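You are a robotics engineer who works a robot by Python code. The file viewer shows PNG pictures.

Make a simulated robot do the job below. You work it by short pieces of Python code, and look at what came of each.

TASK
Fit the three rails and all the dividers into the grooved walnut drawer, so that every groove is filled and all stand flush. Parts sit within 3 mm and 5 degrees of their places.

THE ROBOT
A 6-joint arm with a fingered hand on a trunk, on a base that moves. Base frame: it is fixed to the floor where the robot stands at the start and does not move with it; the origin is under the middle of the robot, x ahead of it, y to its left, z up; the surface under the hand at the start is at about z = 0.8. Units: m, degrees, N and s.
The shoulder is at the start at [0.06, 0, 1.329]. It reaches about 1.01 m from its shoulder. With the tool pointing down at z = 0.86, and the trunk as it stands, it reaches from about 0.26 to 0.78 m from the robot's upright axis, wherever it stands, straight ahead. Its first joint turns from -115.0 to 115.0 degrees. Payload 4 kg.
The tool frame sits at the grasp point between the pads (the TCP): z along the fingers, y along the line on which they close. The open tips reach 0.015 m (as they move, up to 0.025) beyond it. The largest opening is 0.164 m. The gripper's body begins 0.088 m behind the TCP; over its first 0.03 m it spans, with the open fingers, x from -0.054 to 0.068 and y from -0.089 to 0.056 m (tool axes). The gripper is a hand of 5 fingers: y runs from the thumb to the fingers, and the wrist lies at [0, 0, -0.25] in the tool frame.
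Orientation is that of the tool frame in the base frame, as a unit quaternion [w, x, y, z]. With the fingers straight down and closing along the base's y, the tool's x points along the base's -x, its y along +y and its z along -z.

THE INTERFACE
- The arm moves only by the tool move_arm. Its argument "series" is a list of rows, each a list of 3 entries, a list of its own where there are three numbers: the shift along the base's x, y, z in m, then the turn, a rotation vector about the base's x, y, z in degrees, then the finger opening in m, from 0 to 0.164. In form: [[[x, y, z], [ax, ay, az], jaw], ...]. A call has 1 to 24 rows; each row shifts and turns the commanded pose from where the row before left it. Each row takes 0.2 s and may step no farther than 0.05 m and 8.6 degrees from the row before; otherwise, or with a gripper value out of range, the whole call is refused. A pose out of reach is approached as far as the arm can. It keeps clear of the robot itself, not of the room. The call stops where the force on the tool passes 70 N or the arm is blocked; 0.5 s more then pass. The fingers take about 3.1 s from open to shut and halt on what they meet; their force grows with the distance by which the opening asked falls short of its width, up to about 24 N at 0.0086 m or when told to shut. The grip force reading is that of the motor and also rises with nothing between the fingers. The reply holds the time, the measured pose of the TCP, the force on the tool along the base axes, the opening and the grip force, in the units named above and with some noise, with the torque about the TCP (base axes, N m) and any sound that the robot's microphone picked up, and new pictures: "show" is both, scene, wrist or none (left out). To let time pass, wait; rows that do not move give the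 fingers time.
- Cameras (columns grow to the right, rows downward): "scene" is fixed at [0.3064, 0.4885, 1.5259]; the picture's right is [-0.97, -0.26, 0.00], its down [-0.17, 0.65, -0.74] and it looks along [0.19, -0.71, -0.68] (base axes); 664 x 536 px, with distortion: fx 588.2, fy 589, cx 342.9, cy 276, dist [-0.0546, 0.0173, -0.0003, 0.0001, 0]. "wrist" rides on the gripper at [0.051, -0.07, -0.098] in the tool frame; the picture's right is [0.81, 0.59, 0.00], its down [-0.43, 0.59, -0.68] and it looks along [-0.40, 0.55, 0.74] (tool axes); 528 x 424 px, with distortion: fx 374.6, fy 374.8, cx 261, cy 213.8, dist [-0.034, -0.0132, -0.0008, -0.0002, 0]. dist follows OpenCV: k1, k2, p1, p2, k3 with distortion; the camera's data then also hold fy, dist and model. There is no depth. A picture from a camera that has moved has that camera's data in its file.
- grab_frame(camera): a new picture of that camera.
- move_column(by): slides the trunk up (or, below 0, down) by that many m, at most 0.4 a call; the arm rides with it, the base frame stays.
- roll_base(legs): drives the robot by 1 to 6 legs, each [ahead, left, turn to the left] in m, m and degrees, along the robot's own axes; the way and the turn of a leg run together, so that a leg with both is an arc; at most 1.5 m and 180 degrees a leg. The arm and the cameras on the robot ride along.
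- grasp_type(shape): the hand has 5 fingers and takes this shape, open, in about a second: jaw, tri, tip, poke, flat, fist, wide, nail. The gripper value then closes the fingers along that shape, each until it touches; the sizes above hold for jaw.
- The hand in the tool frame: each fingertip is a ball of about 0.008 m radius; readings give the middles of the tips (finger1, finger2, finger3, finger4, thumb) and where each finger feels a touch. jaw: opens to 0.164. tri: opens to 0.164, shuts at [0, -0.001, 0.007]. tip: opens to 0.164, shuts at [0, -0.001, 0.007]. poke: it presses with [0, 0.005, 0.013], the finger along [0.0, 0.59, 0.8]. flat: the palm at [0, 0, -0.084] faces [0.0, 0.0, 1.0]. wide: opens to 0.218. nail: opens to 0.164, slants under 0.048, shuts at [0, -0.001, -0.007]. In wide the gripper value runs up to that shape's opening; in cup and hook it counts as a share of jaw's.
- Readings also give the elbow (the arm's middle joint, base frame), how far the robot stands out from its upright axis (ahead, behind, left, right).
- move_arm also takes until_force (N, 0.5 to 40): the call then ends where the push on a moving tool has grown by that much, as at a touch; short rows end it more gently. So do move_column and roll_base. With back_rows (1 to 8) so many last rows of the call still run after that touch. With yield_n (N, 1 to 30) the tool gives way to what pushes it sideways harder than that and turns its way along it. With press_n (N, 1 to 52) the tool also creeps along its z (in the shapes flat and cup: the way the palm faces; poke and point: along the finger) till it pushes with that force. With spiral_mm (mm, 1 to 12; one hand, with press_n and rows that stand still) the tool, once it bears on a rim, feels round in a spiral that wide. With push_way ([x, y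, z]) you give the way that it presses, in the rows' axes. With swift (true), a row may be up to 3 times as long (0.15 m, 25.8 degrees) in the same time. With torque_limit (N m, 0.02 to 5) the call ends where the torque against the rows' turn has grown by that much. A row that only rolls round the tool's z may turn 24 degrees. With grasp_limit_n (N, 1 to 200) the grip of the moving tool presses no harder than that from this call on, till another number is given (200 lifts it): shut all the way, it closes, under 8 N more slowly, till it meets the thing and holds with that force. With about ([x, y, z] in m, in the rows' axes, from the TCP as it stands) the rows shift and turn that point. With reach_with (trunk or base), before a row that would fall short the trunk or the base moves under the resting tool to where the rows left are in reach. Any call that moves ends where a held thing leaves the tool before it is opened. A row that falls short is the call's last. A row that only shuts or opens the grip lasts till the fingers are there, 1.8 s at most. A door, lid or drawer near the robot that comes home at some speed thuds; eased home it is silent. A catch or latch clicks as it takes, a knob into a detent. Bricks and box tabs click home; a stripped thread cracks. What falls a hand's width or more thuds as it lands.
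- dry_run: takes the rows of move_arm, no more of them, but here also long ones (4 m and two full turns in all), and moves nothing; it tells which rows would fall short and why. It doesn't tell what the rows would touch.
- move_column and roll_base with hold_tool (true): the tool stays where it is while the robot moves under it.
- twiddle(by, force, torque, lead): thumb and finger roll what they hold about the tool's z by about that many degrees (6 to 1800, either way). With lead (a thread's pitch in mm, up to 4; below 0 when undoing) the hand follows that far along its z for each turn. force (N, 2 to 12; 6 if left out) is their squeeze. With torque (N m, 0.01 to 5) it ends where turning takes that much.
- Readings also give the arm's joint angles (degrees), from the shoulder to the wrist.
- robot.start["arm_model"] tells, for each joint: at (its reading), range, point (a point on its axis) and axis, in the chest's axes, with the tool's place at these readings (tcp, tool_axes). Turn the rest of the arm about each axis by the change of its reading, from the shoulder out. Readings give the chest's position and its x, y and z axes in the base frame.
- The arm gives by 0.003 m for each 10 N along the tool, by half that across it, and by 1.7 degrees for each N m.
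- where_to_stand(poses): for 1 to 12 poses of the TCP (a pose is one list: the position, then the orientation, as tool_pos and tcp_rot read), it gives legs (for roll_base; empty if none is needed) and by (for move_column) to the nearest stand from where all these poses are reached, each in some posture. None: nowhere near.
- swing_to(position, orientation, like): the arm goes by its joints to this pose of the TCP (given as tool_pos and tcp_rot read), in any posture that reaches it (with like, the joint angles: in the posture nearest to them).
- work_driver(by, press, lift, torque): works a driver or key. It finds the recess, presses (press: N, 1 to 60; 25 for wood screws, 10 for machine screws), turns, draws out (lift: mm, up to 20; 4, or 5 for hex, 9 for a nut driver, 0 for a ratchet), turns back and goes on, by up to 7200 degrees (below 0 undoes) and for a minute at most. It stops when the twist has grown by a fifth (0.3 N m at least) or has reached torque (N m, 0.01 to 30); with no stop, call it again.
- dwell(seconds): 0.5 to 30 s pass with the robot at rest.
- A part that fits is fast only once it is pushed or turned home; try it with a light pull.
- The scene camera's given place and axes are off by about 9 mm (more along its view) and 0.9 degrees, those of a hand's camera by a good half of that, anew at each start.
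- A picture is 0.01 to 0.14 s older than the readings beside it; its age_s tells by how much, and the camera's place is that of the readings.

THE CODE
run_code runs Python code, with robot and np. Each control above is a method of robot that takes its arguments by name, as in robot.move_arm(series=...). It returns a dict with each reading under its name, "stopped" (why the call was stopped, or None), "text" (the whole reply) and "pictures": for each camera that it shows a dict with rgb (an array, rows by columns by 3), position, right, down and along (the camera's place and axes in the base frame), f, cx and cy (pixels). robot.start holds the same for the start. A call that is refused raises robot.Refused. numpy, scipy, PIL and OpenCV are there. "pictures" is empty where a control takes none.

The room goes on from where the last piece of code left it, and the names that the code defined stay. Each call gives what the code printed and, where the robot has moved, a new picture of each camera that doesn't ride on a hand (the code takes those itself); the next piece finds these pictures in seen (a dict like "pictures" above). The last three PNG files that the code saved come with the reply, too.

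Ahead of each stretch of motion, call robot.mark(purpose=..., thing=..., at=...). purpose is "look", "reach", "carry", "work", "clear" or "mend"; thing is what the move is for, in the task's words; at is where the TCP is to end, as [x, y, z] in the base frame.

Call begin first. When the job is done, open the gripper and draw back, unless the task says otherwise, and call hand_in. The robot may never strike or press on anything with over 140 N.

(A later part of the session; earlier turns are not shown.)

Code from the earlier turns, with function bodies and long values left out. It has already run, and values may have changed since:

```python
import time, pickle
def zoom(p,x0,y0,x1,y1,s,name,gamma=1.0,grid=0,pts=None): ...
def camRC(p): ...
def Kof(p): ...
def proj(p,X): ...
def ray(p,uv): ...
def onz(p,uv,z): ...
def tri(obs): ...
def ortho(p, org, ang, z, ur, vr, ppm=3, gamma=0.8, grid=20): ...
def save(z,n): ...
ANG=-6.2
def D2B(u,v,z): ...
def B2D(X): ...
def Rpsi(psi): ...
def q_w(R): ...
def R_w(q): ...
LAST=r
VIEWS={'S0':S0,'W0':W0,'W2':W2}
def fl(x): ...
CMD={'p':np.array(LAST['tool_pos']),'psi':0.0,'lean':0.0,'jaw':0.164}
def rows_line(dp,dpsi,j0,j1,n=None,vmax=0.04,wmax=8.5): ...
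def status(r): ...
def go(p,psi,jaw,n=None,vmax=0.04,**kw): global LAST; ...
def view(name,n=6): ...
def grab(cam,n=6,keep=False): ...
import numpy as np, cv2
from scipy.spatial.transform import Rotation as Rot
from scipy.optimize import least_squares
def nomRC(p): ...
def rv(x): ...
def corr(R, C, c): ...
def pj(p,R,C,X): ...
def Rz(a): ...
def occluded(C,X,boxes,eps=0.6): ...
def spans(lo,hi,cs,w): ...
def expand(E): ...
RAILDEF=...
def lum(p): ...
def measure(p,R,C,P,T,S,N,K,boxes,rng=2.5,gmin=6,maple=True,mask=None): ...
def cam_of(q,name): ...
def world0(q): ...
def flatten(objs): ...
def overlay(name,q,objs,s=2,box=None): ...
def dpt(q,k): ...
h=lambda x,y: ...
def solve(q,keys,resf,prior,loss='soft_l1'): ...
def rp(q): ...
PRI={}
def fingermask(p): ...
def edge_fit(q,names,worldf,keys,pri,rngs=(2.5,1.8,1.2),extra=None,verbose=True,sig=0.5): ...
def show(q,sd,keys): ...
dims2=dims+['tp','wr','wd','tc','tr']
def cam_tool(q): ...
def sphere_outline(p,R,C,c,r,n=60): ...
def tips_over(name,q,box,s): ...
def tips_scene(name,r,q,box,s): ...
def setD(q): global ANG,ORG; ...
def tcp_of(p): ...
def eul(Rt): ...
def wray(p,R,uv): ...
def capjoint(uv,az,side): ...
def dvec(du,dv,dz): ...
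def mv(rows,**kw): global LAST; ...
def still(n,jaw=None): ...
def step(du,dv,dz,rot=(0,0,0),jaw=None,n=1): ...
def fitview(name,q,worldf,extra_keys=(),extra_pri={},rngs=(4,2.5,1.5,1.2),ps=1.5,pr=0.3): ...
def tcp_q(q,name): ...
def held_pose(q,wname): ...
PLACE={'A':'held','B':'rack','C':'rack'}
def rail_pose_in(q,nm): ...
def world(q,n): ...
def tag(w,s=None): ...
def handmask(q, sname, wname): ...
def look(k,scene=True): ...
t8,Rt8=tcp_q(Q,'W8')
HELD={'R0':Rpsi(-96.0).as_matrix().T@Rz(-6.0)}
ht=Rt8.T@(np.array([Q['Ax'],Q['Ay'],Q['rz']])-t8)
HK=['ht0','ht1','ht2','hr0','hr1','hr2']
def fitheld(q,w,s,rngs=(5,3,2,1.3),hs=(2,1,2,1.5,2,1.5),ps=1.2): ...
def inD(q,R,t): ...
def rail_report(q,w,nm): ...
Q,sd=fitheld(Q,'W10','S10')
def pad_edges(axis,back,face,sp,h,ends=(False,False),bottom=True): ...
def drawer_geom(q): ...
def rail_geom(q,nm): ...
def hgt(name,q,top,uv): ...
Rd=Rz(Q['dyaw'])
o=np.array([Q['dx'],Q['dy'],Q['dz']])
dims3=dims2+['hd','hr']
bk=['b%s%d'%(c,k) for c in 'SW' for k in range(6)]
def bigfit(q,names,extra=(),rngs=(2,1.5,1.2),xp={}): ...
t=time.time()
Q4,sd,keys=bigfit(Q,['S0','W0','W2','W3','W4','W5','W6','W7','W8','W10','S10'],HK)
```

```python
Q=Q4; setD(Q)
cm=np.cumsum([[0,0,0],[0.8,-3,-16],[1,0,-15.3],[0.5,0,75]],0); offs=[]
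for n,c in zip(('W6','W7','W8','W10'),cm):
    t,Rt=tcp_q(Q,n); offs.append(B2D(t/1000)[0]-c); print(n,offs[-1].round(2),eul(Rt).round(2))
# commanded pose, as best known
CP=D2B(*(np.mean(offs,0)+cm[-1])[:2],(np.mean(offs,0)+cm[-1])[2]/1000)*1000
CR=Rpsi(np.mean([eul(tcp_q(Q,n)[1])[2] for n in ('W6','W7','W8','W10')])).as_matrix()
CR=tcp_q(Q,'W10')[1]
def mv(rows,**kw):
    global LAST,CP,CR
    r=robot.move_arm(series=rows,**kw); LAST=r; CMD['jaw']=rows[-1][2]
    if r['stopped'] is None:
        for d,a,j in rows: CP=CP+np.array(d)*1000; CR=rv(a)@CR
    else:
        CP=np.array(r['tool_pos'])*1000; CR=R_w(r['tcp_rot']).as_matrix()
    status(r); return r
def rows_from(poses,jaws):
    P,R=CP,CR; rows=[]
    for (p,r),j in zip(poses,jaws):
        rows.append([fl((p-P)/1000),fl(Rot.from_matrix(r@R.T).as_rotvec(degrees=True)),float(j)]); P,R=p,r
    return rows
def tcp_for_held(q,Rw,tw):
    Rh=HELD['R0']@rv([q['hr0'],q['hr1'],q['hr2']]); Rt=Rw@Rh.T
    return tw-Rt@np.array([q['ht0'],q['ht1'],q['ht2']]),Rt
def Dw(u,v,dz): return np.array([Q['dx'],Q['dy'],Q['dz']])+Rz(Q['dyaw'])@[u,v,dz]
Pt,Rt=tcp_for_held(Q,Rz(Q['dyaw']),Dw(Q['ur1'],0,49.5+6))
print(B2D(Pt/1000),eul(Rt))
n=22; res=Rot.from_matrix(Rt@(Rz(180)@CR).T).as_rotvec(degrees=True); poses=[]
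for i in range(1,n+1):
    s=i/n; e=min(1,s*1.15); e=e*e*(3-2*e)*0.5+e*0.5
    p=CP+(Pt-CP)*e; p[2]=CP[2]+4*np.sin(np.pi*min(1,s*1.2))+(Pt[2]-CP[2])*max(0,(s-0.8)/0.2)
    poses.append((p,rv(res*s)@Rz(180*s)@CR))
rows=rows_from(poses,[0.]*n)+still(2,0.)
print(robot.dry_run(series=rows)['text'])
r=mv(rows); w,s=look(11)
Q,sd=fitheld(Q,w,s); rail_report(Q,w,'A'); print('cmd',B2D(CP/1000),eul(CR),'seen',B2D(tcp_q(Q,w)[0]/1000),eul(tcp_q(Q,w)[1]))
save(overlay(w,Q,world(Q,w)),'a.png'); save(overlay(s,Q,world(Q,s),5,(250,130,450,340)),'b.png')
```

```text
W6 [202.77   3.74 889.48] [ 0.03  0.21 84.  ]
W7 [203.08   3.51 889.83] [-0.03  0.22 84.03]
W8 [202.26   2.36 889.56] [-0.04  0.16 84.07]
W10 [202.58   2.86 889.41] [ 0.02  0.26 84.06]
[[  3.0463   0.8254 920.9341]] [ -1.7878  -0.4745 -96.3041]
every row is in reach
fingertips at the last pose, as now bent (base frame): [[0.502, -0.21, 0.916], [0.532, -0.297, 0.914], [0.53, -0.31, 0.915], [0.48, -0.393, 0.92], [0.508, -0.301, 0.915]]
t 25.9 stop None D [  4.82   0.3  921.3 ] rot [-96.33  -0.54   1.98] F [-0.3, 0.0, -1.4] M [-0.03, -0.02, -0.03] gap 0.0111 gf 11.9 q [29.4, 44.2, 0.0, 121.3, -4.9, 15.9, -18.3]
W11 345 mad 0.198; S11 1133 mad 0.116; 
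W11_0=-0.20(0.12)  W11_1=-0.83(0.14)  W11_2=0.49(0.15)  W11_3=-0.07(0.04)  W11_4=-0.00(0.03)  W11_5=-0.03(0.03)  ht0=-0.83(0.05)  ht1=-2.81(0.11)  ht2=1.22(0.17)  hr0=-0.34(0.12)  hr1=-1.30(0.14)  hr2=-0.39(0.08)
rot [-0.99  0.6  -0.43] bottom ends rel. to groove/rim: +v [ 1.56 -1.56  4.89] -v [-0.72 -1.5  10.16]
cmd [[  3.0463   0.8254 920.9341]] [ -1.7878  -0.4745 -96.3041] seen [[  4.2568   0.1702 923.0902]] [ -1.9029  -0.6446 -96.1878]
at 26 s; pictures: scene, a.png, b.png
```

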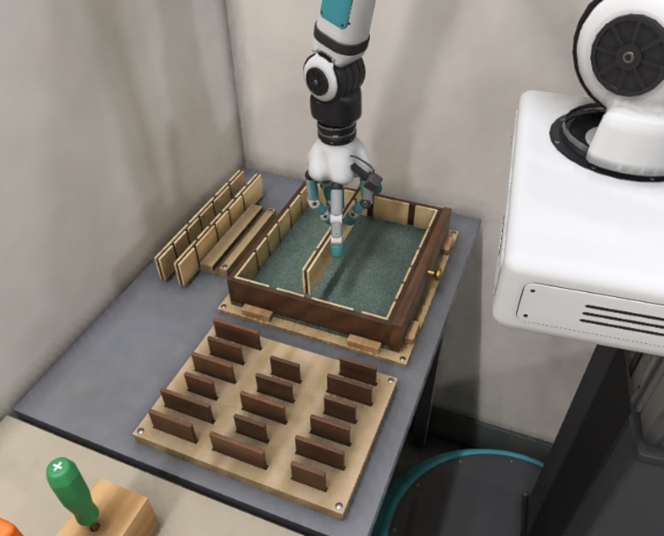

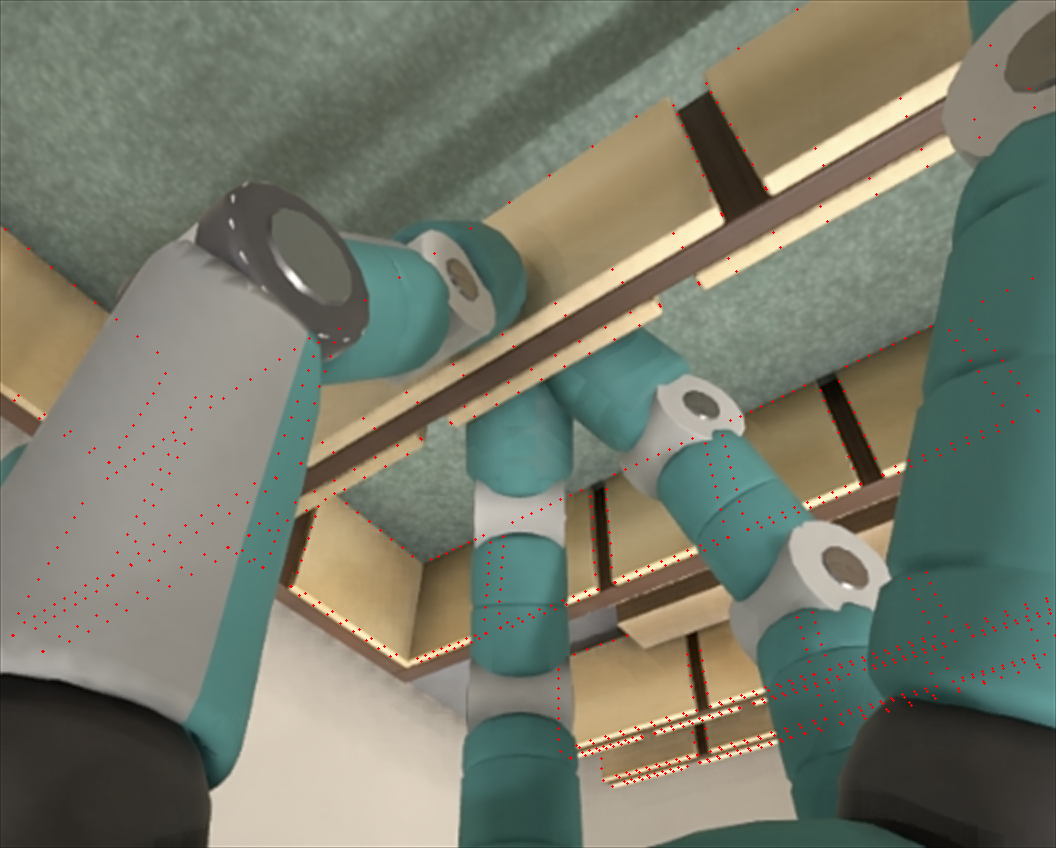

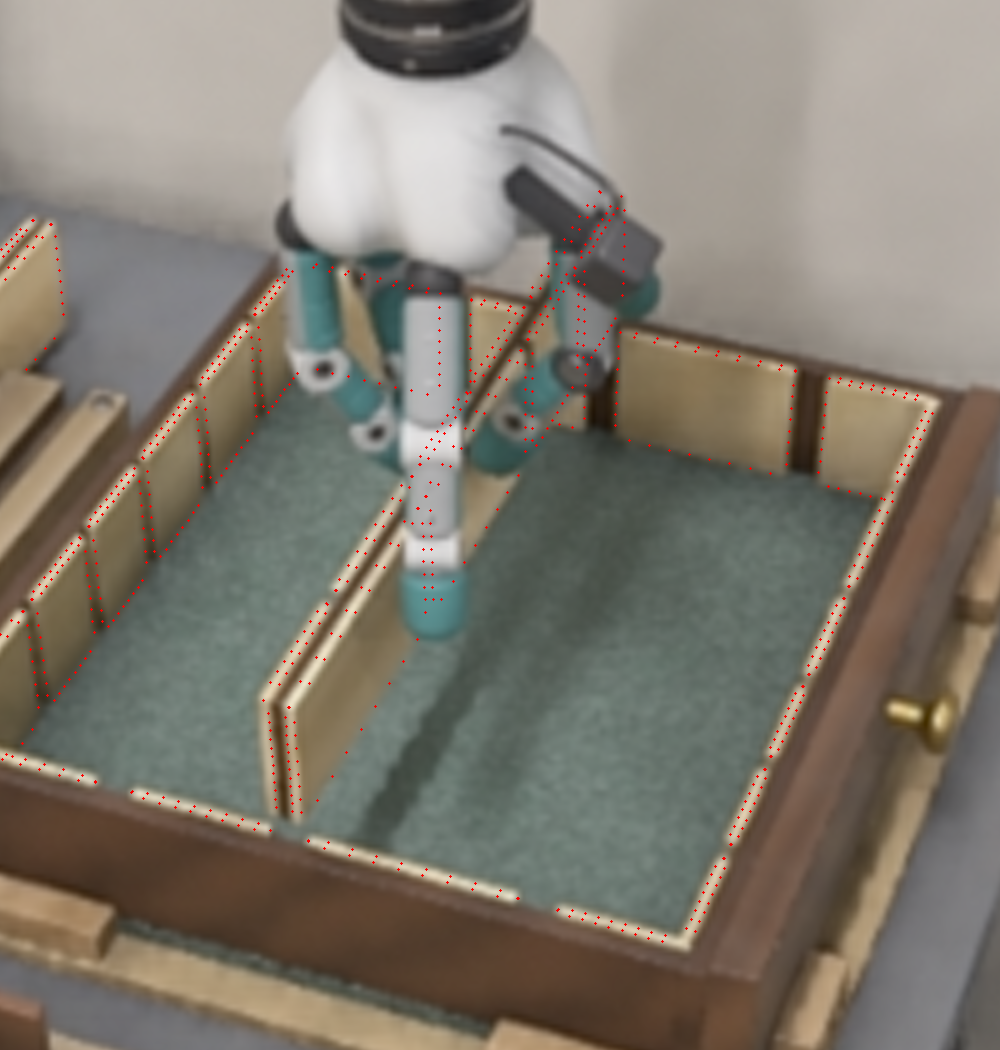

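```python
def held_resid(q,w,geom):
    p=VIEWS[w]; R,C=cam_of(q,w); (P,T,S,N,K),boxes=flatten([held_pose(q,w)+geom])
    ok,m,nn,g,uv=measure(p,R,C,P,T,S,N,K,boxes,rng=2,mask=p['mask']); return ok,((m-uv)*nn).sum(1),uv,K,nn
qq=dict(Q); qq.update({k:Q4[k] for k in HK})
a=held_resid(qq,'W10',rail_geom(qq,'A')); b=held_resid(qq,'W11',rail_geom(qq,'A'))
for i in np.where(a[0]&b[0]&np.isin(a[3],(0,3)))[0][::2]: print(a[2][i].round(0),a[3][i],a[4][i].round(1),a[1][i].round(2),b[1][i].round(2))
def fitmulti(q,pairs,rngs=(2.5,1.5,1.2),hs=(2,1,2,1.5,2,1.5),extra_keys=(),extra_pri={}):
    ks=[w+'_%d'%i for w,s in pairs for i in range(6)]; pr_={k:(0,1.2 if int(k[-1])<3 else 0.2) for k in ks}
    pr_.update({k:(q[k],sg) for k,sg in zip(HK,hs)}); pr_.update(extra_pri)
    q=dict(q); q.update({k:q.get(k,0.) for k in ks})
    q,sd,M=edge_fit(q,[n for pr in pairs for n in pr if n],world,ks+HK+list(extra_keys),pr_,rngs=rngs)
    show(q,sd,ks[-6:]+HK+list(extra_keys)); return q,sd
Q5,sd=fitmulti(qq,[('W10','S10'),('W11','S11')]); rail_report(Q5,'W11','A')
save(overlay('S11',Q5,world(Q5,'S11'),14,(285,245,345,305)),'a.png');save(overlay('S11',Q5,world(Q5,'S11'),14,(325,165,385,225)),'b.png')
```

```text
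[168. 226.] 0 [-0.5 -0.9] -0.38 0.27
[209. 201.] 0 [-0.5 -0.9] -0.36 0.31
[256. 174.] 0 [-0.5 -0.9] -0.2 0.28
[311. 142.] 0 [-0.5 -0.9] -0.19 0.37
[355.  95.] 3 [-0.9  0.4] -0.56 -0.5
[349.  81.] 3 [-0.9  0.4] -0.66 -0.07
[344.  68.] 3 [-0.9  0.4] -0.45 0.5
[340.  57.] 3 [-0.9  0.4] -0.57 1.27
[454.  58.] 0 [-0.5 -0.9] -0.24 0.23
[373.  75.] 3 [ 0.9 -0.5] -0.3 -1.02
[366.  62.] 3 [ 0.9 -0.5] -0.46 -1.49
[360.  51.] 3 [ 0.9 -0.5] -0.48 -1.62
[355.  41.] 3 [ 0.9 -0.5] -0.32 -0.46
[168. 240.] 0 [0.5 0.9] -0.22 -0.75
[188. 229.] 0 [0.5 0.9] -0.34 -1.66
[233. 204.] 0 [0.5 0.9] -0.22 -1.33
[254. 191.] 0 [0.5 0.9] -0.05 -1.62
[290. 171.] 0 [0.5 0.9] -0.8 -1.02
[315. 157.] 0 [0.5 0.9] -0.69 -1.74
[387. 117.] 0 [0.5 0.9] -0.02 -1.02
[435.  89.] 0 [0.5 0.9] 0.19 -0.76
W10 316 mad 0.242; S10 1033 mad 0.141; W11 338 mad 0.211; S11 1130 mad 0.12; 
W11_0=0.09(0.11)  W11_1=-0.48(0.13)  W11_2=0.21(0.15)  W11_3=-0.18(0.04)  W11_4=-0.00(0.03)  W11_5=-0.14(0.03)  ht0=-0.82(0.03)  ht1=-2.60(0.06)  ht2=1.21(0.10)  hr0=0.39(0.05)  hr1=-1.63(0.17)  hr2=0.16(0.04)
rot [-0.36  0.26  0.01] bottom ends rel. to groove/rim: +v [ 1.15 -0.6   6.3 ] -v [ 1.21 -0.59  8.19]
at 26 s; pictures: a.png, b.png
```

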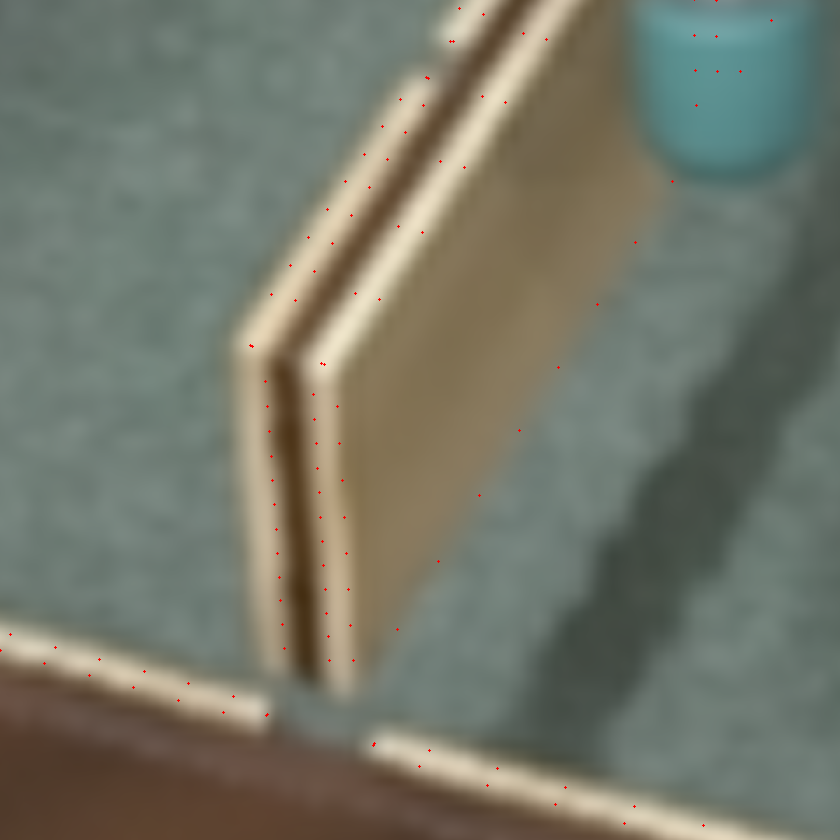

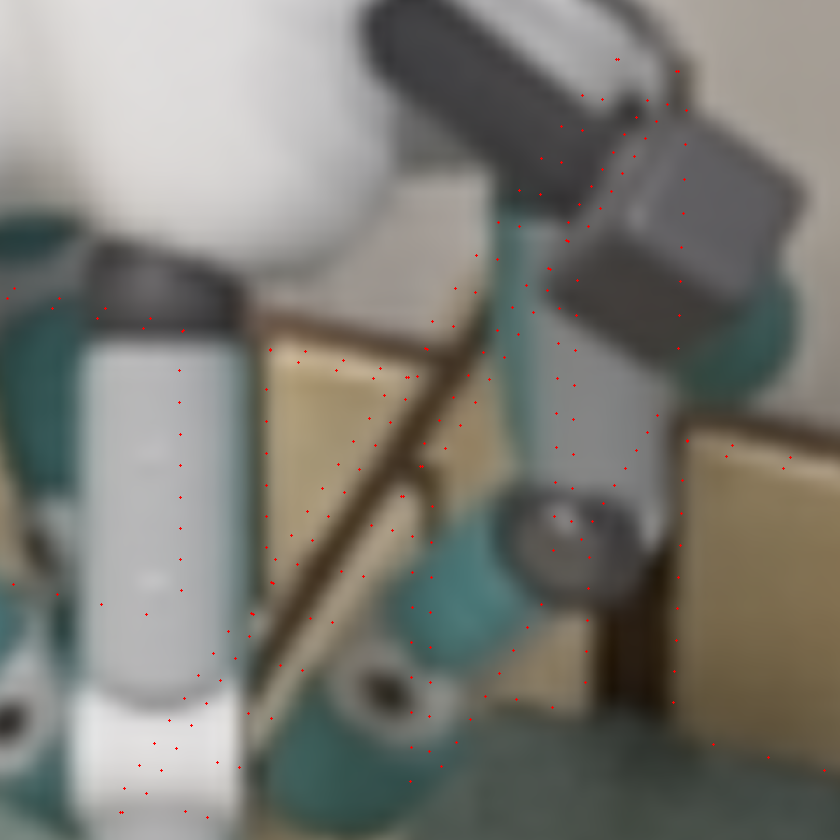

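```python
z1=zoom(VIEWS['W10'],290,0,490,170,4,'tmp.jpg',0.8,20); z2=zoom(VIEWS['W11'],290,0,490,170,4,'tmp.jpg',0.8,20)
save(np.hstack([z1,z2]),'a.png')
z1=zoom(VIEWS['W10'],130,130,340,280,3.8,'tmp.jpg',0.8,20); z2=zoom(VIEWS['W11'],130,130,340,280,3.8,'tmp.jpg',0.8,20)
save(np.hstack([z1,z2]),'b.png')
print(VIEWS['W10']['r']['fingertips'],VIEWS['W11']['r']['fingertips'],VIEWS['W11']['r']['touch'])
```

```text
[[0.0898, -0.0296, 0.0049], [0.0071, 0.0096, 0.0058], [-0.0065, 0.0097, 0.0057], [-0.095, -0.0313, 0.0033], [0.0002, -0.0123, 0.0067]] [[0.0898, -0.0296, 0.0049], [0.0073, 0.0094, 0.0061], [-0.007, 0.009, 0.0065], [-0.095, -0.0313, 0.0033], [0.0002, -0.0123, 0.0067]] [None, [0.0075, 0.0034, 0.0056], [-0.0068, 0.0049, 0.0066], None, [-0.0006, -0.0084, 0.0062]]
at 26 s; pictures: a.png, b.png
```

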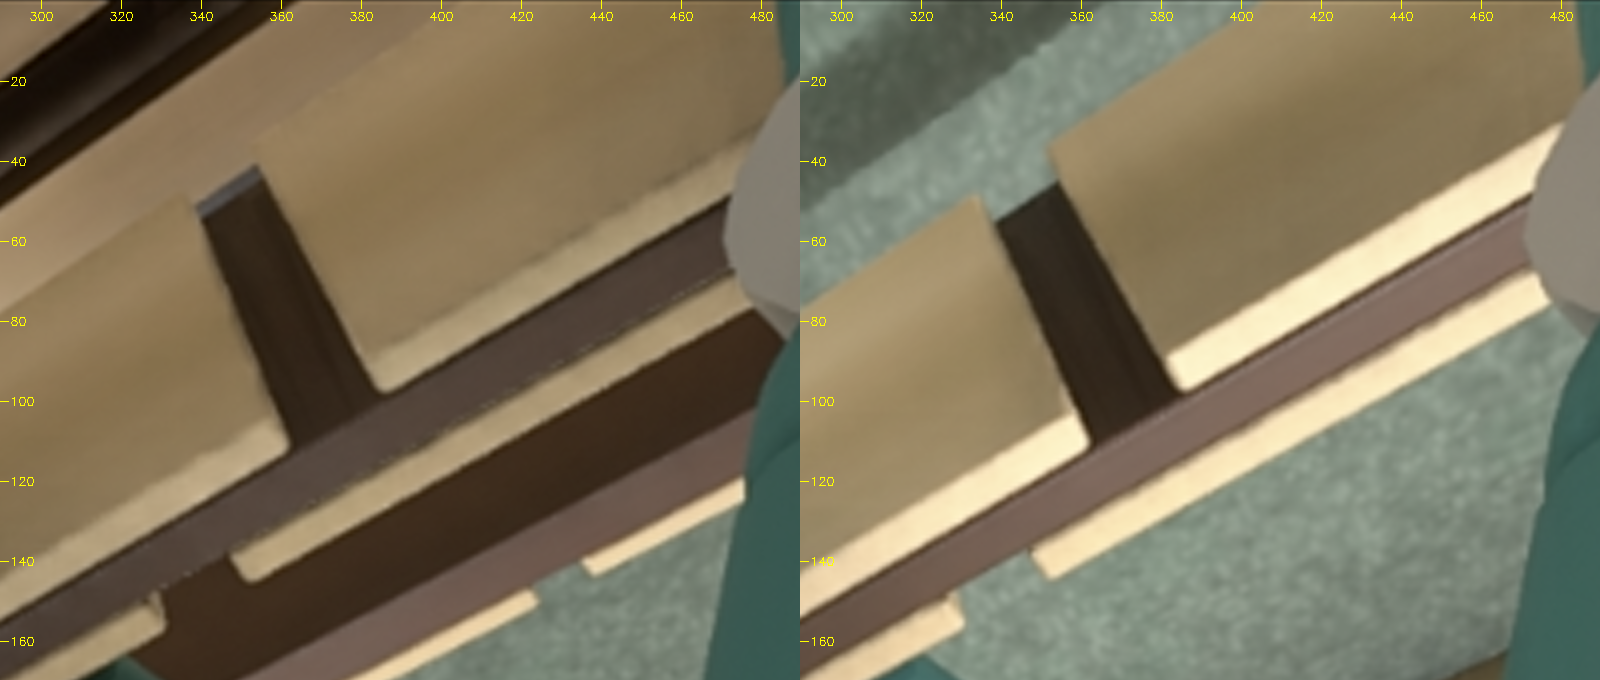

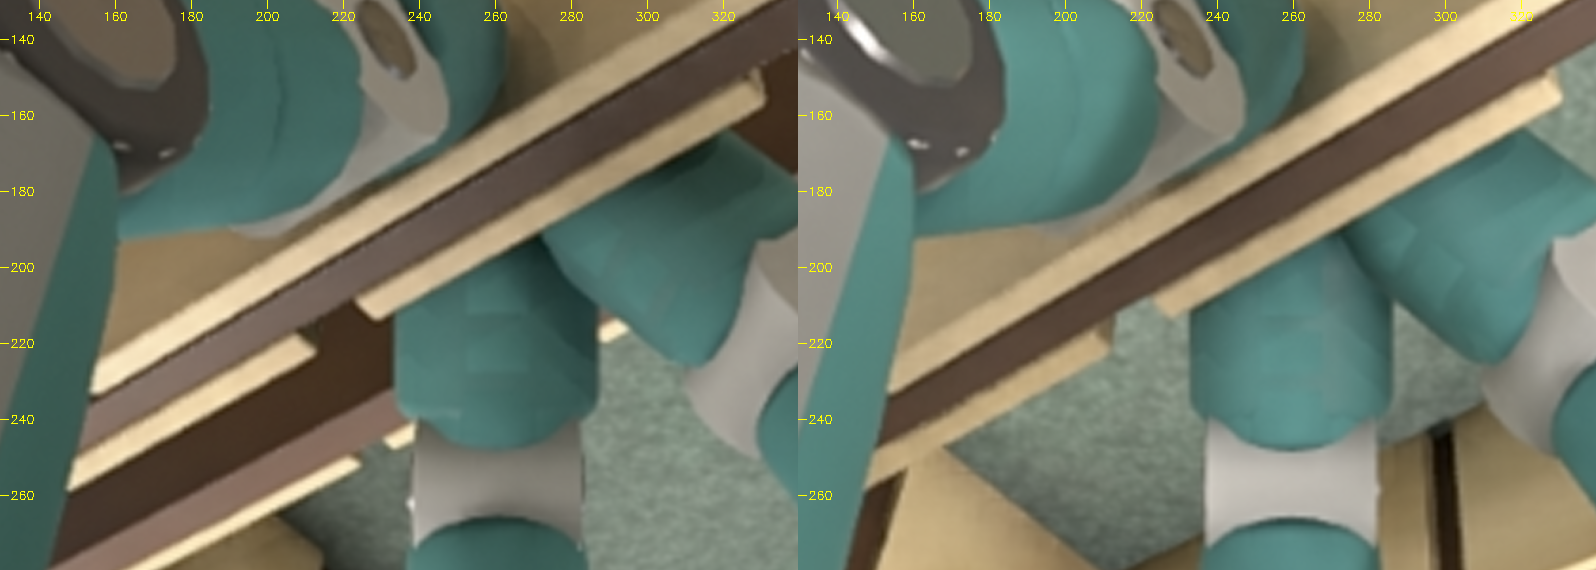

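```python
def align_rows(q,w,Rw,tw,n=2,jaw=0.):
    # rows that bring the held part from where it is seen to (Rw,tw)
    t,Rt=tcp_q(q,w); P1,R1=tcp_for_held(q,Rw,tw)
    d=P1-t; a=Rot.from_matrix(R1@Rt.T).as_rotvec(degrees=True); print('shift',(Rz(q['dyaw']).T@d).round(2),'turn',(Rz(q['dyaw']).T@a).round(2))
    return [[fl(d/1000/n),fl(a/n),jaw] for _ in range(n)]
def rail_target(nm,gap,pitch=0.):
    R=Rz(Q['dyaw'])@rv([pitch,0,0]); u0=Q['ur%d'%{'C':0,'A':1,'B':2}[nm]]
    return R,Dw(u0,0,gap)+R@[0,0,Q['hr']]
def rail_report(q,w,nm):
    R,t=inD(q,*held_pose(q,w)); u0=q['ur%d'%{'C':0,'A':1,'B':2}[nm]]; L=q['Lr']/2; h_=q['hr']
    print('rot',Rot.from_matrix(R).as_rotvec(degrees=True).round(2),'bottom ends rel. to groove/rim: +v',(R@[0,L,-h_]+t-[u0,L,0]).round(2),'-v',(R@[0,-L,-h_]+t-[u0,-L,0]).round(2))
    print('   cmd',B2D(CP/1000)[0].round(2),eul(CR).round(2),'seen',B2D(tcp_q(q,w)[0]/1000)[0].round(2),eul(tcp_q(q,w)[1]).round(2))
r=mv(align_rows(Q,'W11',*rail_target('A',2.5,-0.3))+still(2,0.)); w,s=look(12)
Q,sd=fitheld(Q,w,s,rngs=(4,2.5,1.5,1.2)); rail_report(Q,w,'A')
save(overlay(w,Q,world(Q,w)),'a.png'); save(np.hstack([overlay(s,Q,world(Q,s),11,(285,250,345,310)),zoom(VIEWS[s],335,160,395,220,11,'tmp.jpg',0.7)]),'b.png')
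```

```text
shift [-0.97  0.94 -5.15] turn [ 0.69 -0.6   0.43]
t 26.8 stop None D [  3.97   1.62 916.  ] rot [-96.     0.24   1.45] F [0.0, 1.1, -1.0] M [-0.01, 0.0, 0.0] gap 0.0111 gf 12.3 q [29.8, 45.0, 0.0, 121.2, -1.7, 15.0, -22.1]
W12 348 mad 0.148; S12 1138 mad 0.114; 
W12_0=0.15(0.12)  W12_1=-1.14(0.14)  W12_2=0.68(0.15)  W12_3=-0.01(0.04)  W12_4=-0.02(0.03)  W12_5=-0.06(0.03)  ht0=-0.82(0.04)  ht1=-2.82(0.11)  ht2=1.25(0.17)  hr0=-0.44(0.12)  hr1=-1.31(0.16)  hr2=-0.29(0.08)
rot [-0.29  0.12  0.01] bottom ends rel. to groove/rim: +v [0.43 0.2  1.03] -v [0.47 0.2  2.58]
   cmd [  2.08   1.76 915.78] [ -1.19   0.22 -95.87] seen [  3.87   1.28 917.27] [ -1.43   0.15 -95.85]
at 27 s; pictures: scene, a.png, b.png
```

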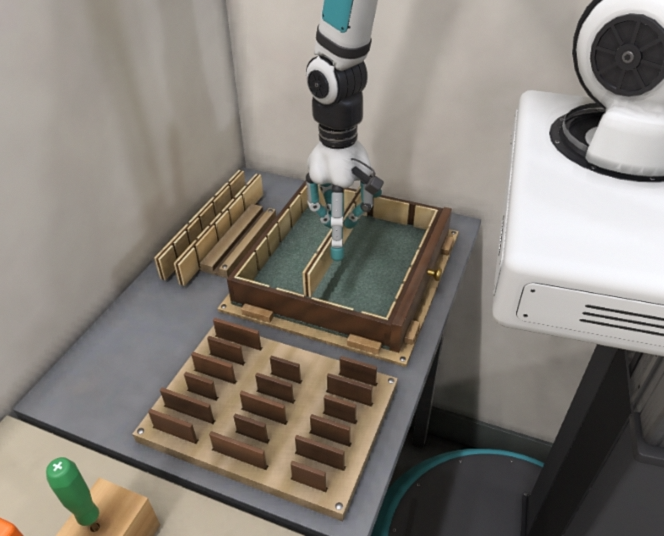

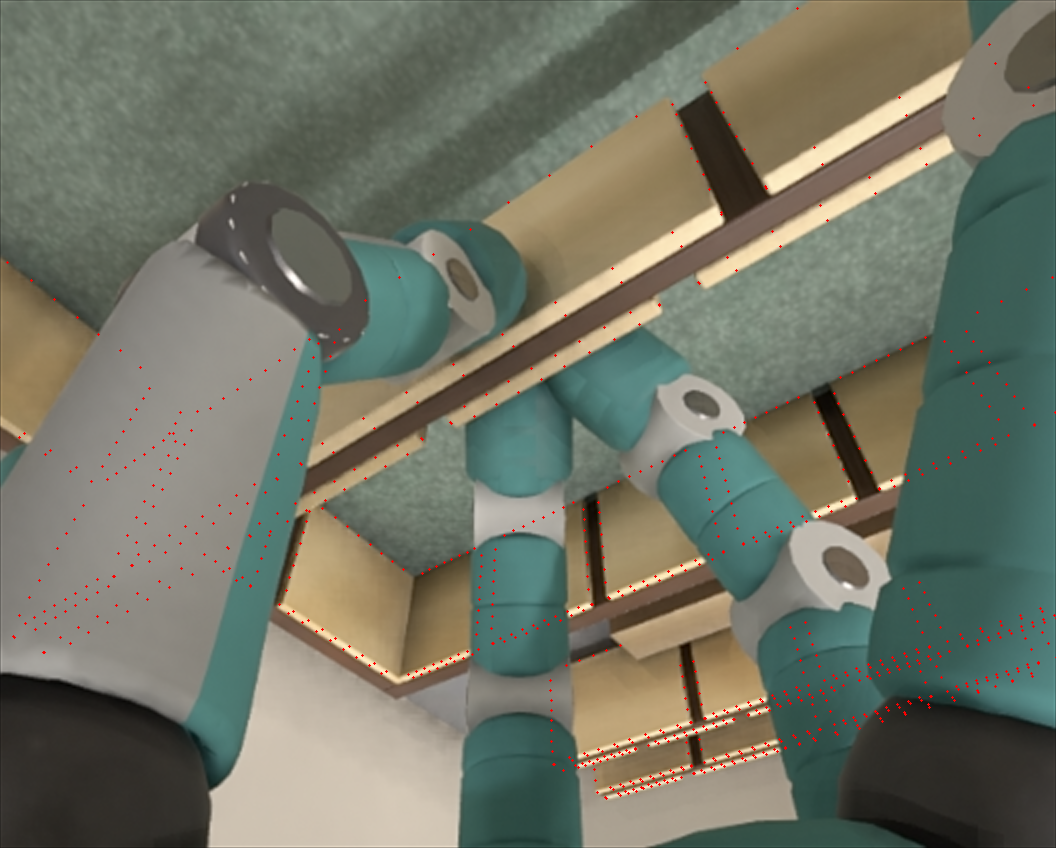

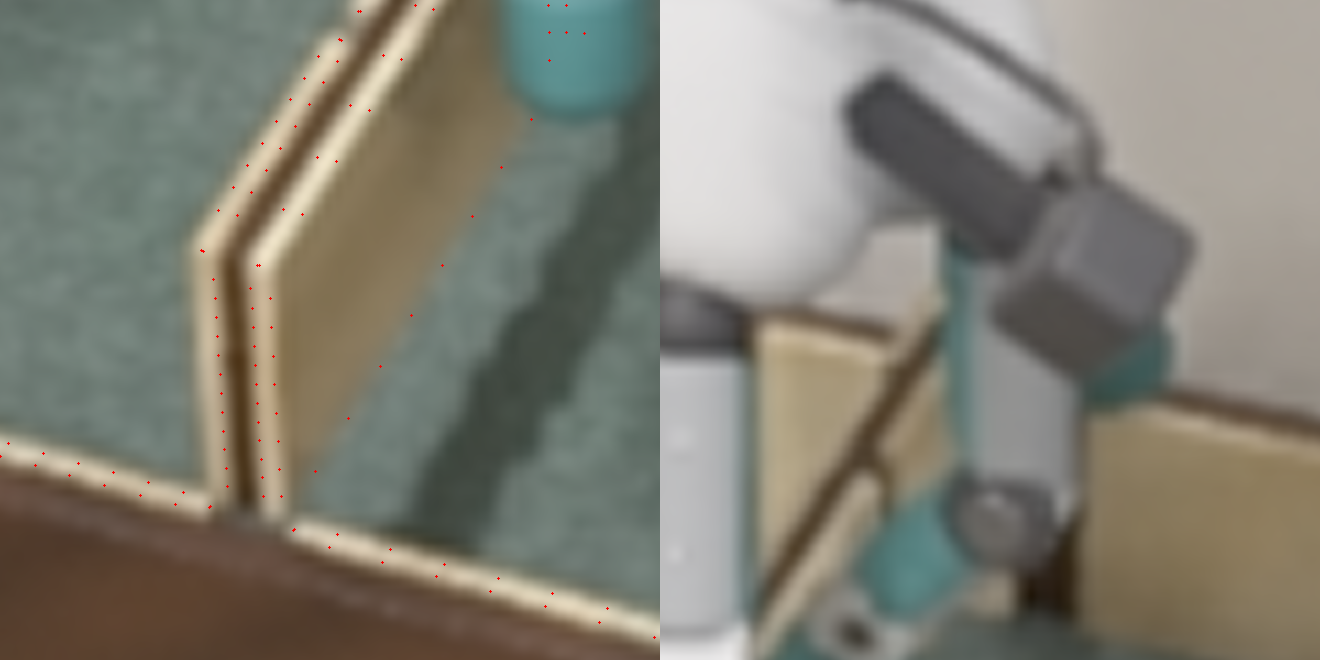

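```python
r=mv(step(-0.4,-0.2,-1.5)+step(0,0,-6,n=2)+still(2),until_force=3); print(r.get('mean force')); w,s=look(13)
Q,sd=fitheld(Q,w,s,rngs=(4,2.5,1.5,1.2)); rail_report(Q,w,'A')
save(overlay(w,Q,world(Q,w)),'a.png'); save(np.hstack([overlay(s,Q,world(Q,s),11,(285,250,345,310)),zoom(VIEWS[s],335,160,395,220,11,'tmp.jpg',0.7)]),'b.png')
```

```text
t 28.0 stop None D [  3.32   2.95 908.5 ] rot [-96.     0.24   1.45] F [0.8, -0.8, -1.2] M [0.03, -0.03, 0.01] gap 0.0111 gf 11.6 q [29.8, 46.3, 0.0, 120.6, -1.8, 14.2, -22.0]
[-0.18, -0.29, -1.11]
W13 346 mad 0.17; S13 1134 mad 0.111; 
W13_0=1.01(0.12)  W13_1=-1.06(0.13)  W13_2=0.30(0.15)  W13_3=-0.01(0.05)  W13_4=0.00(0.03)  W13_5=-0.02(0.03)  ht0=-0.83(0.05)  ht1=-2.84(0.11)  ht2=1.23(0.17)  hr0=-0.35(0.12)  hr1=-1.34(0.15)  hr2=-0.30(0.08)
rot [-0.22  0.06 -0.05] bottom ends rel. to groove/rim: +v [ 0.31  0.17 -7.06] -v [ 0.06  0.18 -5.87]
   cmd [  1.68   1.56 908.28] [ -1.19   0.22 -95.87] seen [  3.56   1.21 908.98] [ -1.4    0.13 -95.89]
at 28 s; pictures: scene, a.png, b.png
```

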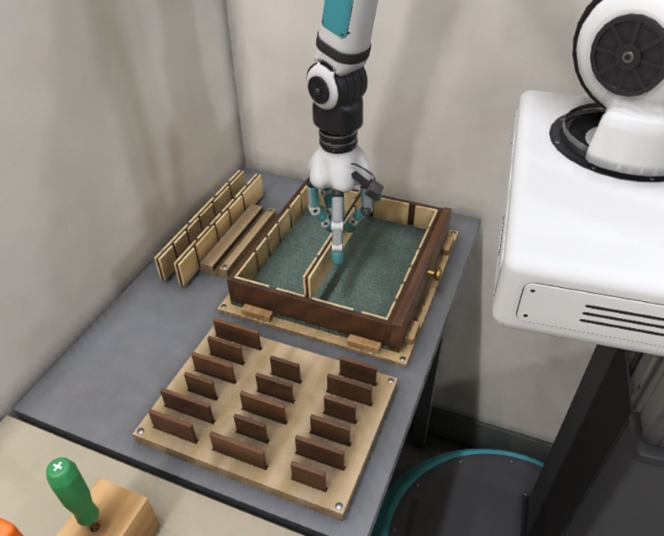

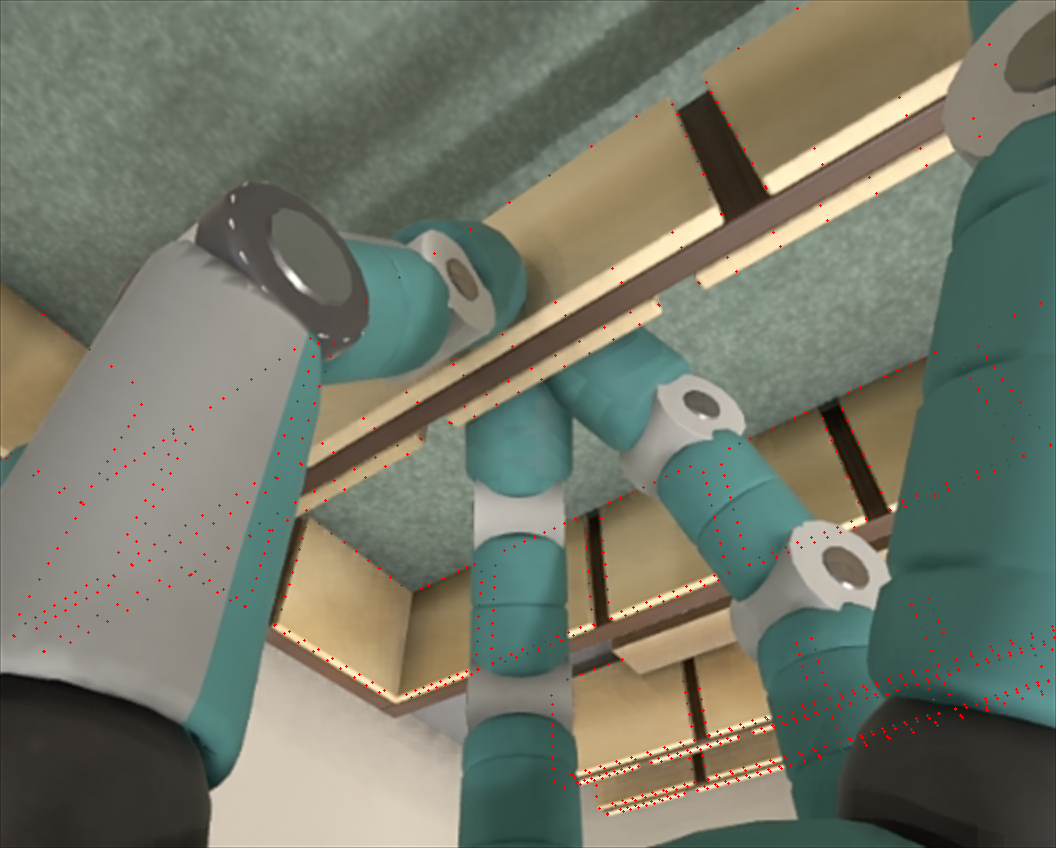

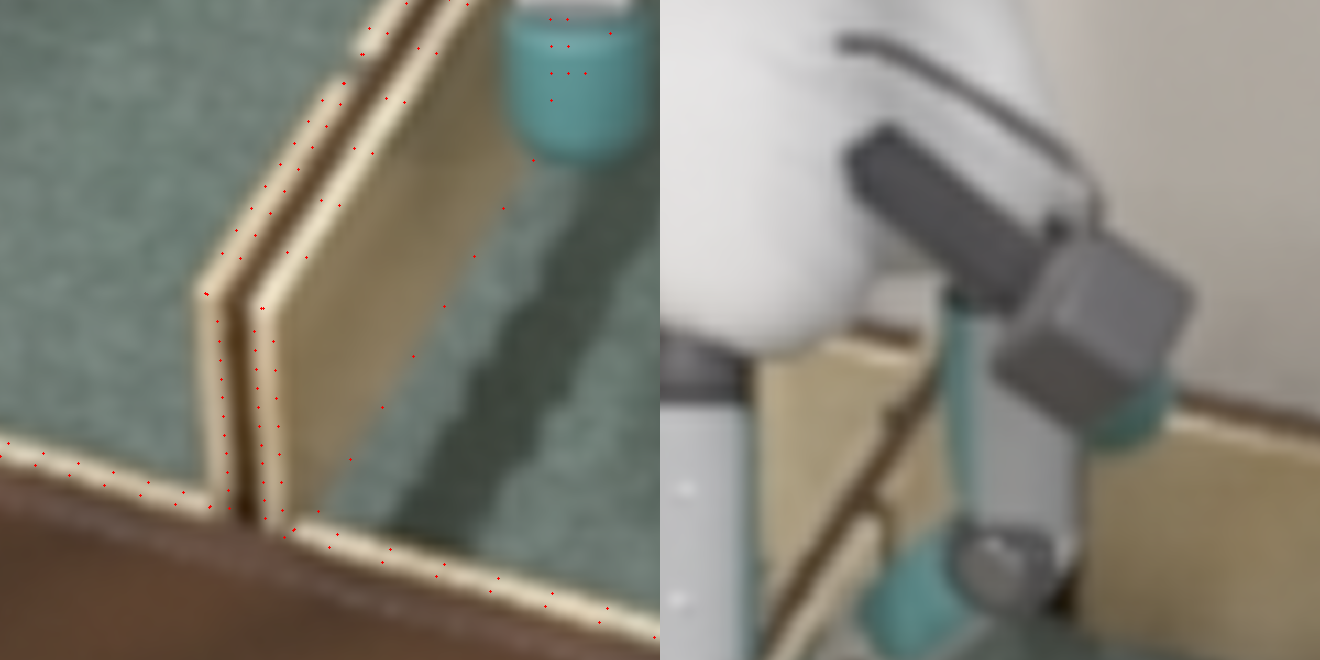

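```python
robot.mark(purpose='work',thing='rail, down into the middle grooves',at=fl(Dw(3,1,1.2)/1000))
r=mv(step(-0.2,0,-36,rot=Rz(ANG)@[0.2,0,0],n=7)+step(0,0,-9,n=3),until_force=4); print(r['text']); w,s=look(14)
Q,sd=fitheld(Q,w,s,rngs=(4,2.5,1.5,1.2)); rail_report(Q,w,'A')
save(overlay(w,Q,world(Q,w)),'a.png'); zoom(VIEWS[s],250,150,450,340,5,'b.png',0.7)
```

```text
t 30.9 stop stopped in row 10: the force on the tool changed by as much as was asked; the commanded pose now lies on the row's line, as far along as the tool got D [  3.96   0.81 864.4 ] rot [-96.     0.24   1.45] F [-0.8, 0.9, 1.5] M [0.0, 0.0, 0.01] gap 0.0116 gf 12.3 q [29.9, 53.4, 0.0, 117.1, -2.4, 10.7, -21.5]
time: 30.9
tool_pos: [0.5207, -0.3023, 0.8644]
tcp_rot: [-0.01, 0.743, 0.669, -0.008]
force: [-0.8, 0.9, 1.5]
moment: [0.0, 0.0, 0.01]
finger_gap: 0.0116
grip_force: 12.3
shape: tri
fingertips: [[0.0898, -0.0296, 0.0049], [0.0073, 0.0094, 0.0061], [-0.007, 0.009, 0.0065], [-0.095, -0.0313, 0.0033], [0.0002, -0.0123, 0.0067]]
touch: [-, [0.0066, 0.0039, 0.0055], [-0.0072, 0.0044, 0.0058], -, [0.0003, -0.0081, 0.0062]]
joint angles: [29.9, 53.4, 0.0, 117.1, -2.4, 10.7, -21.5]
elbow: [0.434, -0.2497, 1.5095]
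joints allow a turn about the tool's z of: [190.0, -150.0]
trunk travel left (down, up): [-0.857, 0.133]
robot x, y, heading: [0.1059, -0.0965, -0.1]
stands out: [0.474, 0.339, 0.314, 0.314]
chest position: [0.1101, -0.0985, 1.3296]
chest axes: [[1.0, 0.0016, -0.0014], [-0.0016, 1.0, 0.0001], [0.0014, -0.0001, 1.0]]
stopped in row 10: the force on the tool changed by as much as was asked; the commanded pose now lies on the row's line, as far along as the tool got
W14 180 mad 0.275; S14 1105 mad 0.112; 
W14_0=-0.29(0.14)  W14_1=-0.98(0.18)  W14_2=0.33(0.22)  W14_3=-0.07(0.05)  W14_4=-0.03(0.09)  W14_5=0.08(0.05)  ht0=-0.79(0.05)  ht1=-2.79(0.12)  ht2=0.92(0.18)  hr0=-0.19(0.12)  hr1=-1.29(0.12)  hr2=-0.29(0.08)
rot [-0.06  0.08 -0.08] bottom ends rel. to groove/rim: +v [  0.33  -0.21 -50.16] -v [ -0.1   -0.21 -49.86]
   cmd [  3.96   0.81 864.4 ] [ -1.47   0.09 -96.  ] seen [  3.46   0.63 865.13] [ -1.37   0.14 -95.94]
at 31 s; pictures: scene, a.png, b.png
```

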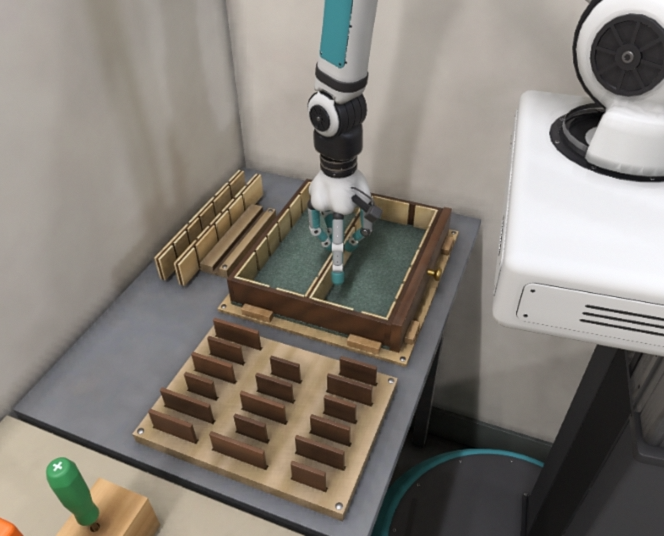

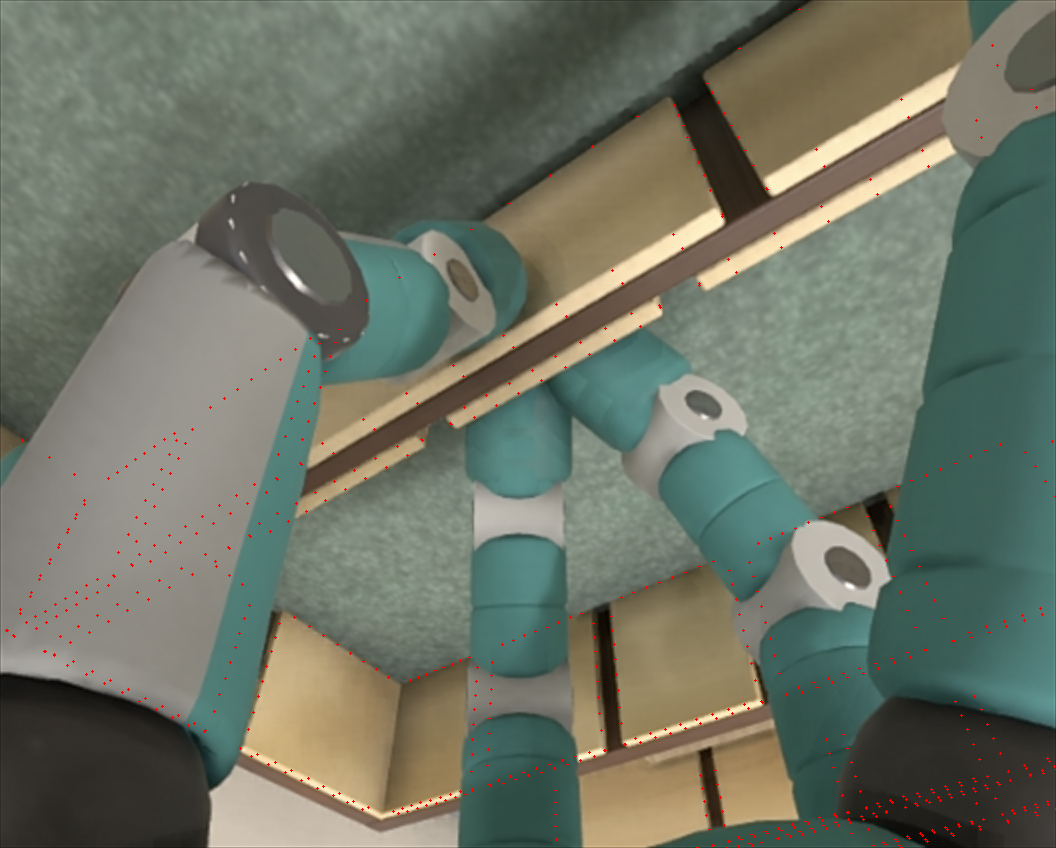

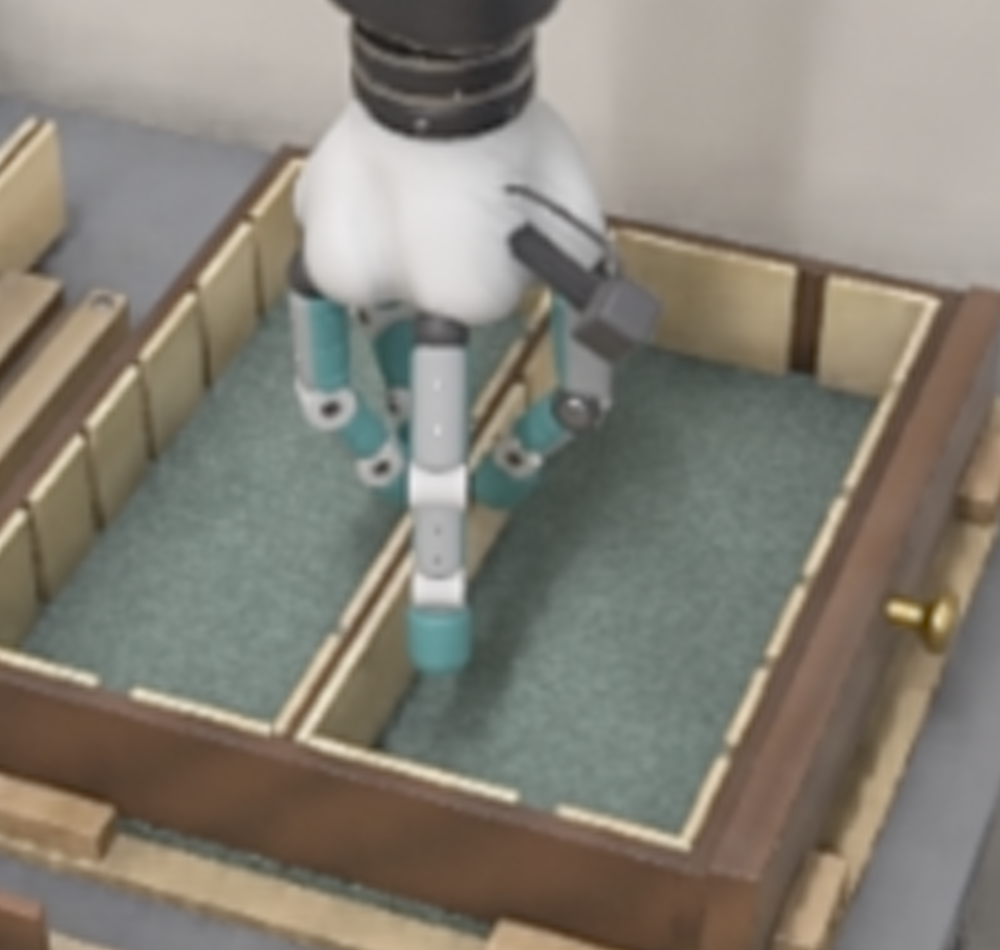

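```python
from scipy.spatial.transform import Slerp
def rounded(pts,rad):
    pts=[np.array(p,float) for p in pts]; out=[pts[0]]
    rads=rad if hasattr(rad,'__len__') else [rad]*(len(pts)-2)
    for i in range(1,len(pts)-1):
        a,b,c=pts[i-1],pts[i],pts[i+1]; la=np.linalg.norm(b-a); lc=np.linalg.norm(c-b)
        ra=min(rads[i-1],la*(0.5 if i>1 else 1)); rc=min(rads[i-1],lc*(0.5 if i<len(pts)-2 else 1))
        p0=b+(a-b)/la*ra; p2=b+(c-b)/lc*rc
        for t in np.linspace(0,1,14): out.append((1-t)**2*p0+2*t*(1-t)*b+t*t*p2)
    out.append(pts[-1]); return np.array(out)
def path(pts,R1=None,jaw0=None,jaw1=None,rad=20,vmax=42,acc=12,v0=8,v1=7,rwin=(0.15,0.9),jwin=(0,1)):
    # flowing path from the commanded pose through pts (mm); turn and opening change on the way
    C=rounded([CP]+list(pts),rad); s=np.r_[0,np.cumsum(np.linalg.norm(np.diff(C,axis=0),axis=1))]; L=s[-1]
    R1=CR if R1 is None else R1; a=Rot.from_matrix(R1@CR.T).as_rotvec(degrees=True)
    jaw0=CMD['jaw'] if jaw0 is None else jaw0; jaw1=jaw0 if jaw1 is None else jaw1
    for n in range(1,60):
        i=np.arange(n); v=np.minimum(vmax,np.minimum(v0+acc*i,v1+acc*(n-1-i))).astype(float)
        tt=(i+1)/n; f=np.clip((tt-rwin[0])/(rwin[1]-rwin[0]),0,1)
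        if v.sum()>=L and np.max(np.diff(np.r_[0,f]))*np.linalg.norm(a)<=8.4: break
    ss=np.cumsum(v)/v.sum()*L; P=np.stack([np.interp(ss,s,C[:,k]) for k in range(3)],1)
    g=np.clip((tt-jwin[0])/(jwin[1]-jwin[0]),0,1)
    return rows_from([(p,rv(a*ff)@CR) for p,ff in zip(P,f)],jaw0+(jaw1-jaw0)*g)
def RD(psi): return Rpsi(Q['dyaw']+psi).as_matrix()
def rebase(q,w):
    global CP,CR
    CP,CR=tcp_q(q,w)
def onz_q(q,name,uv,z):
    R,C=cam_of(q,name); d=wray(VIEWS[name],R,uv); return C+d*(z-C[2])/d[2]
zt=Q['rz']-Q['hr']
for n,uv in (('S0',(12,412)),('S0',(140,275)),('S0',(245,167)),('W3',h(570,657)),('W3',h(620,645)),('S0',(481,219))): print(n,B2D(onz_q(Q,n,uv,zt)/1000))
rebase(Q,'W14')
robot.mark(purpose='clear',thing='rail in the middle grooves',at=fl(Dw(3,1,30)/1000))
r=mv(still(1,0.020)); PLACE['A']='in'
uB=B2D(np.array([Q['Bx'],Q['By'],Q['rz']])/1000)[0]; print(uB)
dzr=Q['rz']-Q['dz']
robot.mark(purpose='reach',thing='rail (second one)',at=fl(Dw(uB[0]+2.5,6.5,dzr+1.5)/1000))
rows=path([CP+[0,0,40],Dw(uB[0]+3.5,6.5,40),Dw(uB[0]+3.5,6.5,dzr+20)],RD(-90),rad=(22,20))
r=mv(rows+still(2)); print(r['fingertips']); w,s=look(15)
Q,sd=fitview(w,Q,world); print('cmd',B2D(CP/1000))
save(overlay(w,Q,world(Q,w)),'a.png'); save(overlay(s,Q,world(Q,s),4,(145,100,460,340)),'b.png')
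```

```text
S0 [[329.3711 474.0277 806.649 ]]
S0 [[331.7448 156.6219 806.649 ]]
S0 [[ 328.8218 -236.7595  806.649 ]]
W3 [[ 330.0486 -237.564   806.649 ]]
W3 [[ 336.2348 -197.0914  806.649 ]]
S0 [[-208.8643 -234.8189  806.649 ]]
t 32.4 stop None D [  3.7    1.29 863.9 ] rot [-96.     0.24   1.45] F [-0.2, 0.5, -0.6] M [0.02, -0.01, 0.02] gap 0.0198 gf 0.0 q [29.9, 53.5, 0.0, 117.1, -2.4, 10.6, -21.4]
[246.7353  -0.0138 856.472 ]
t 35.1 stop None D [250.64   6.74 874.7 ] rot [-96.    -0.09  -0.24] F [0.0, 0.4, 0.9] M [-0.02, 0.03, 0.04] gap 0.0201 gf 0.1 q [20.8, 70.4, 0.0, 69.4, 0.2, 39.8, -14.9]
[[0.1125, -0.0369, -0.0107], [0.0099, 0.0132, 0.0058], [-0.011, 0.0153, 0.0061], [-0.108, -0.035, -0.0074], [0.0008, -0.018, 0.0062]]
W15 220 mad 0.292; 
W15 read [250.28   5.89 874.81] [  0.24   0.1  -95.73] seen [249.83   5.68 875.47] [  0.11   0.11 -95.76] sd [0.06 0.05 0.11 0.05 0.1  0.04]
cmd [[250.2353   6.5    876.472 ]]
at 35 s; pictures: scene, a.png, b.png
```

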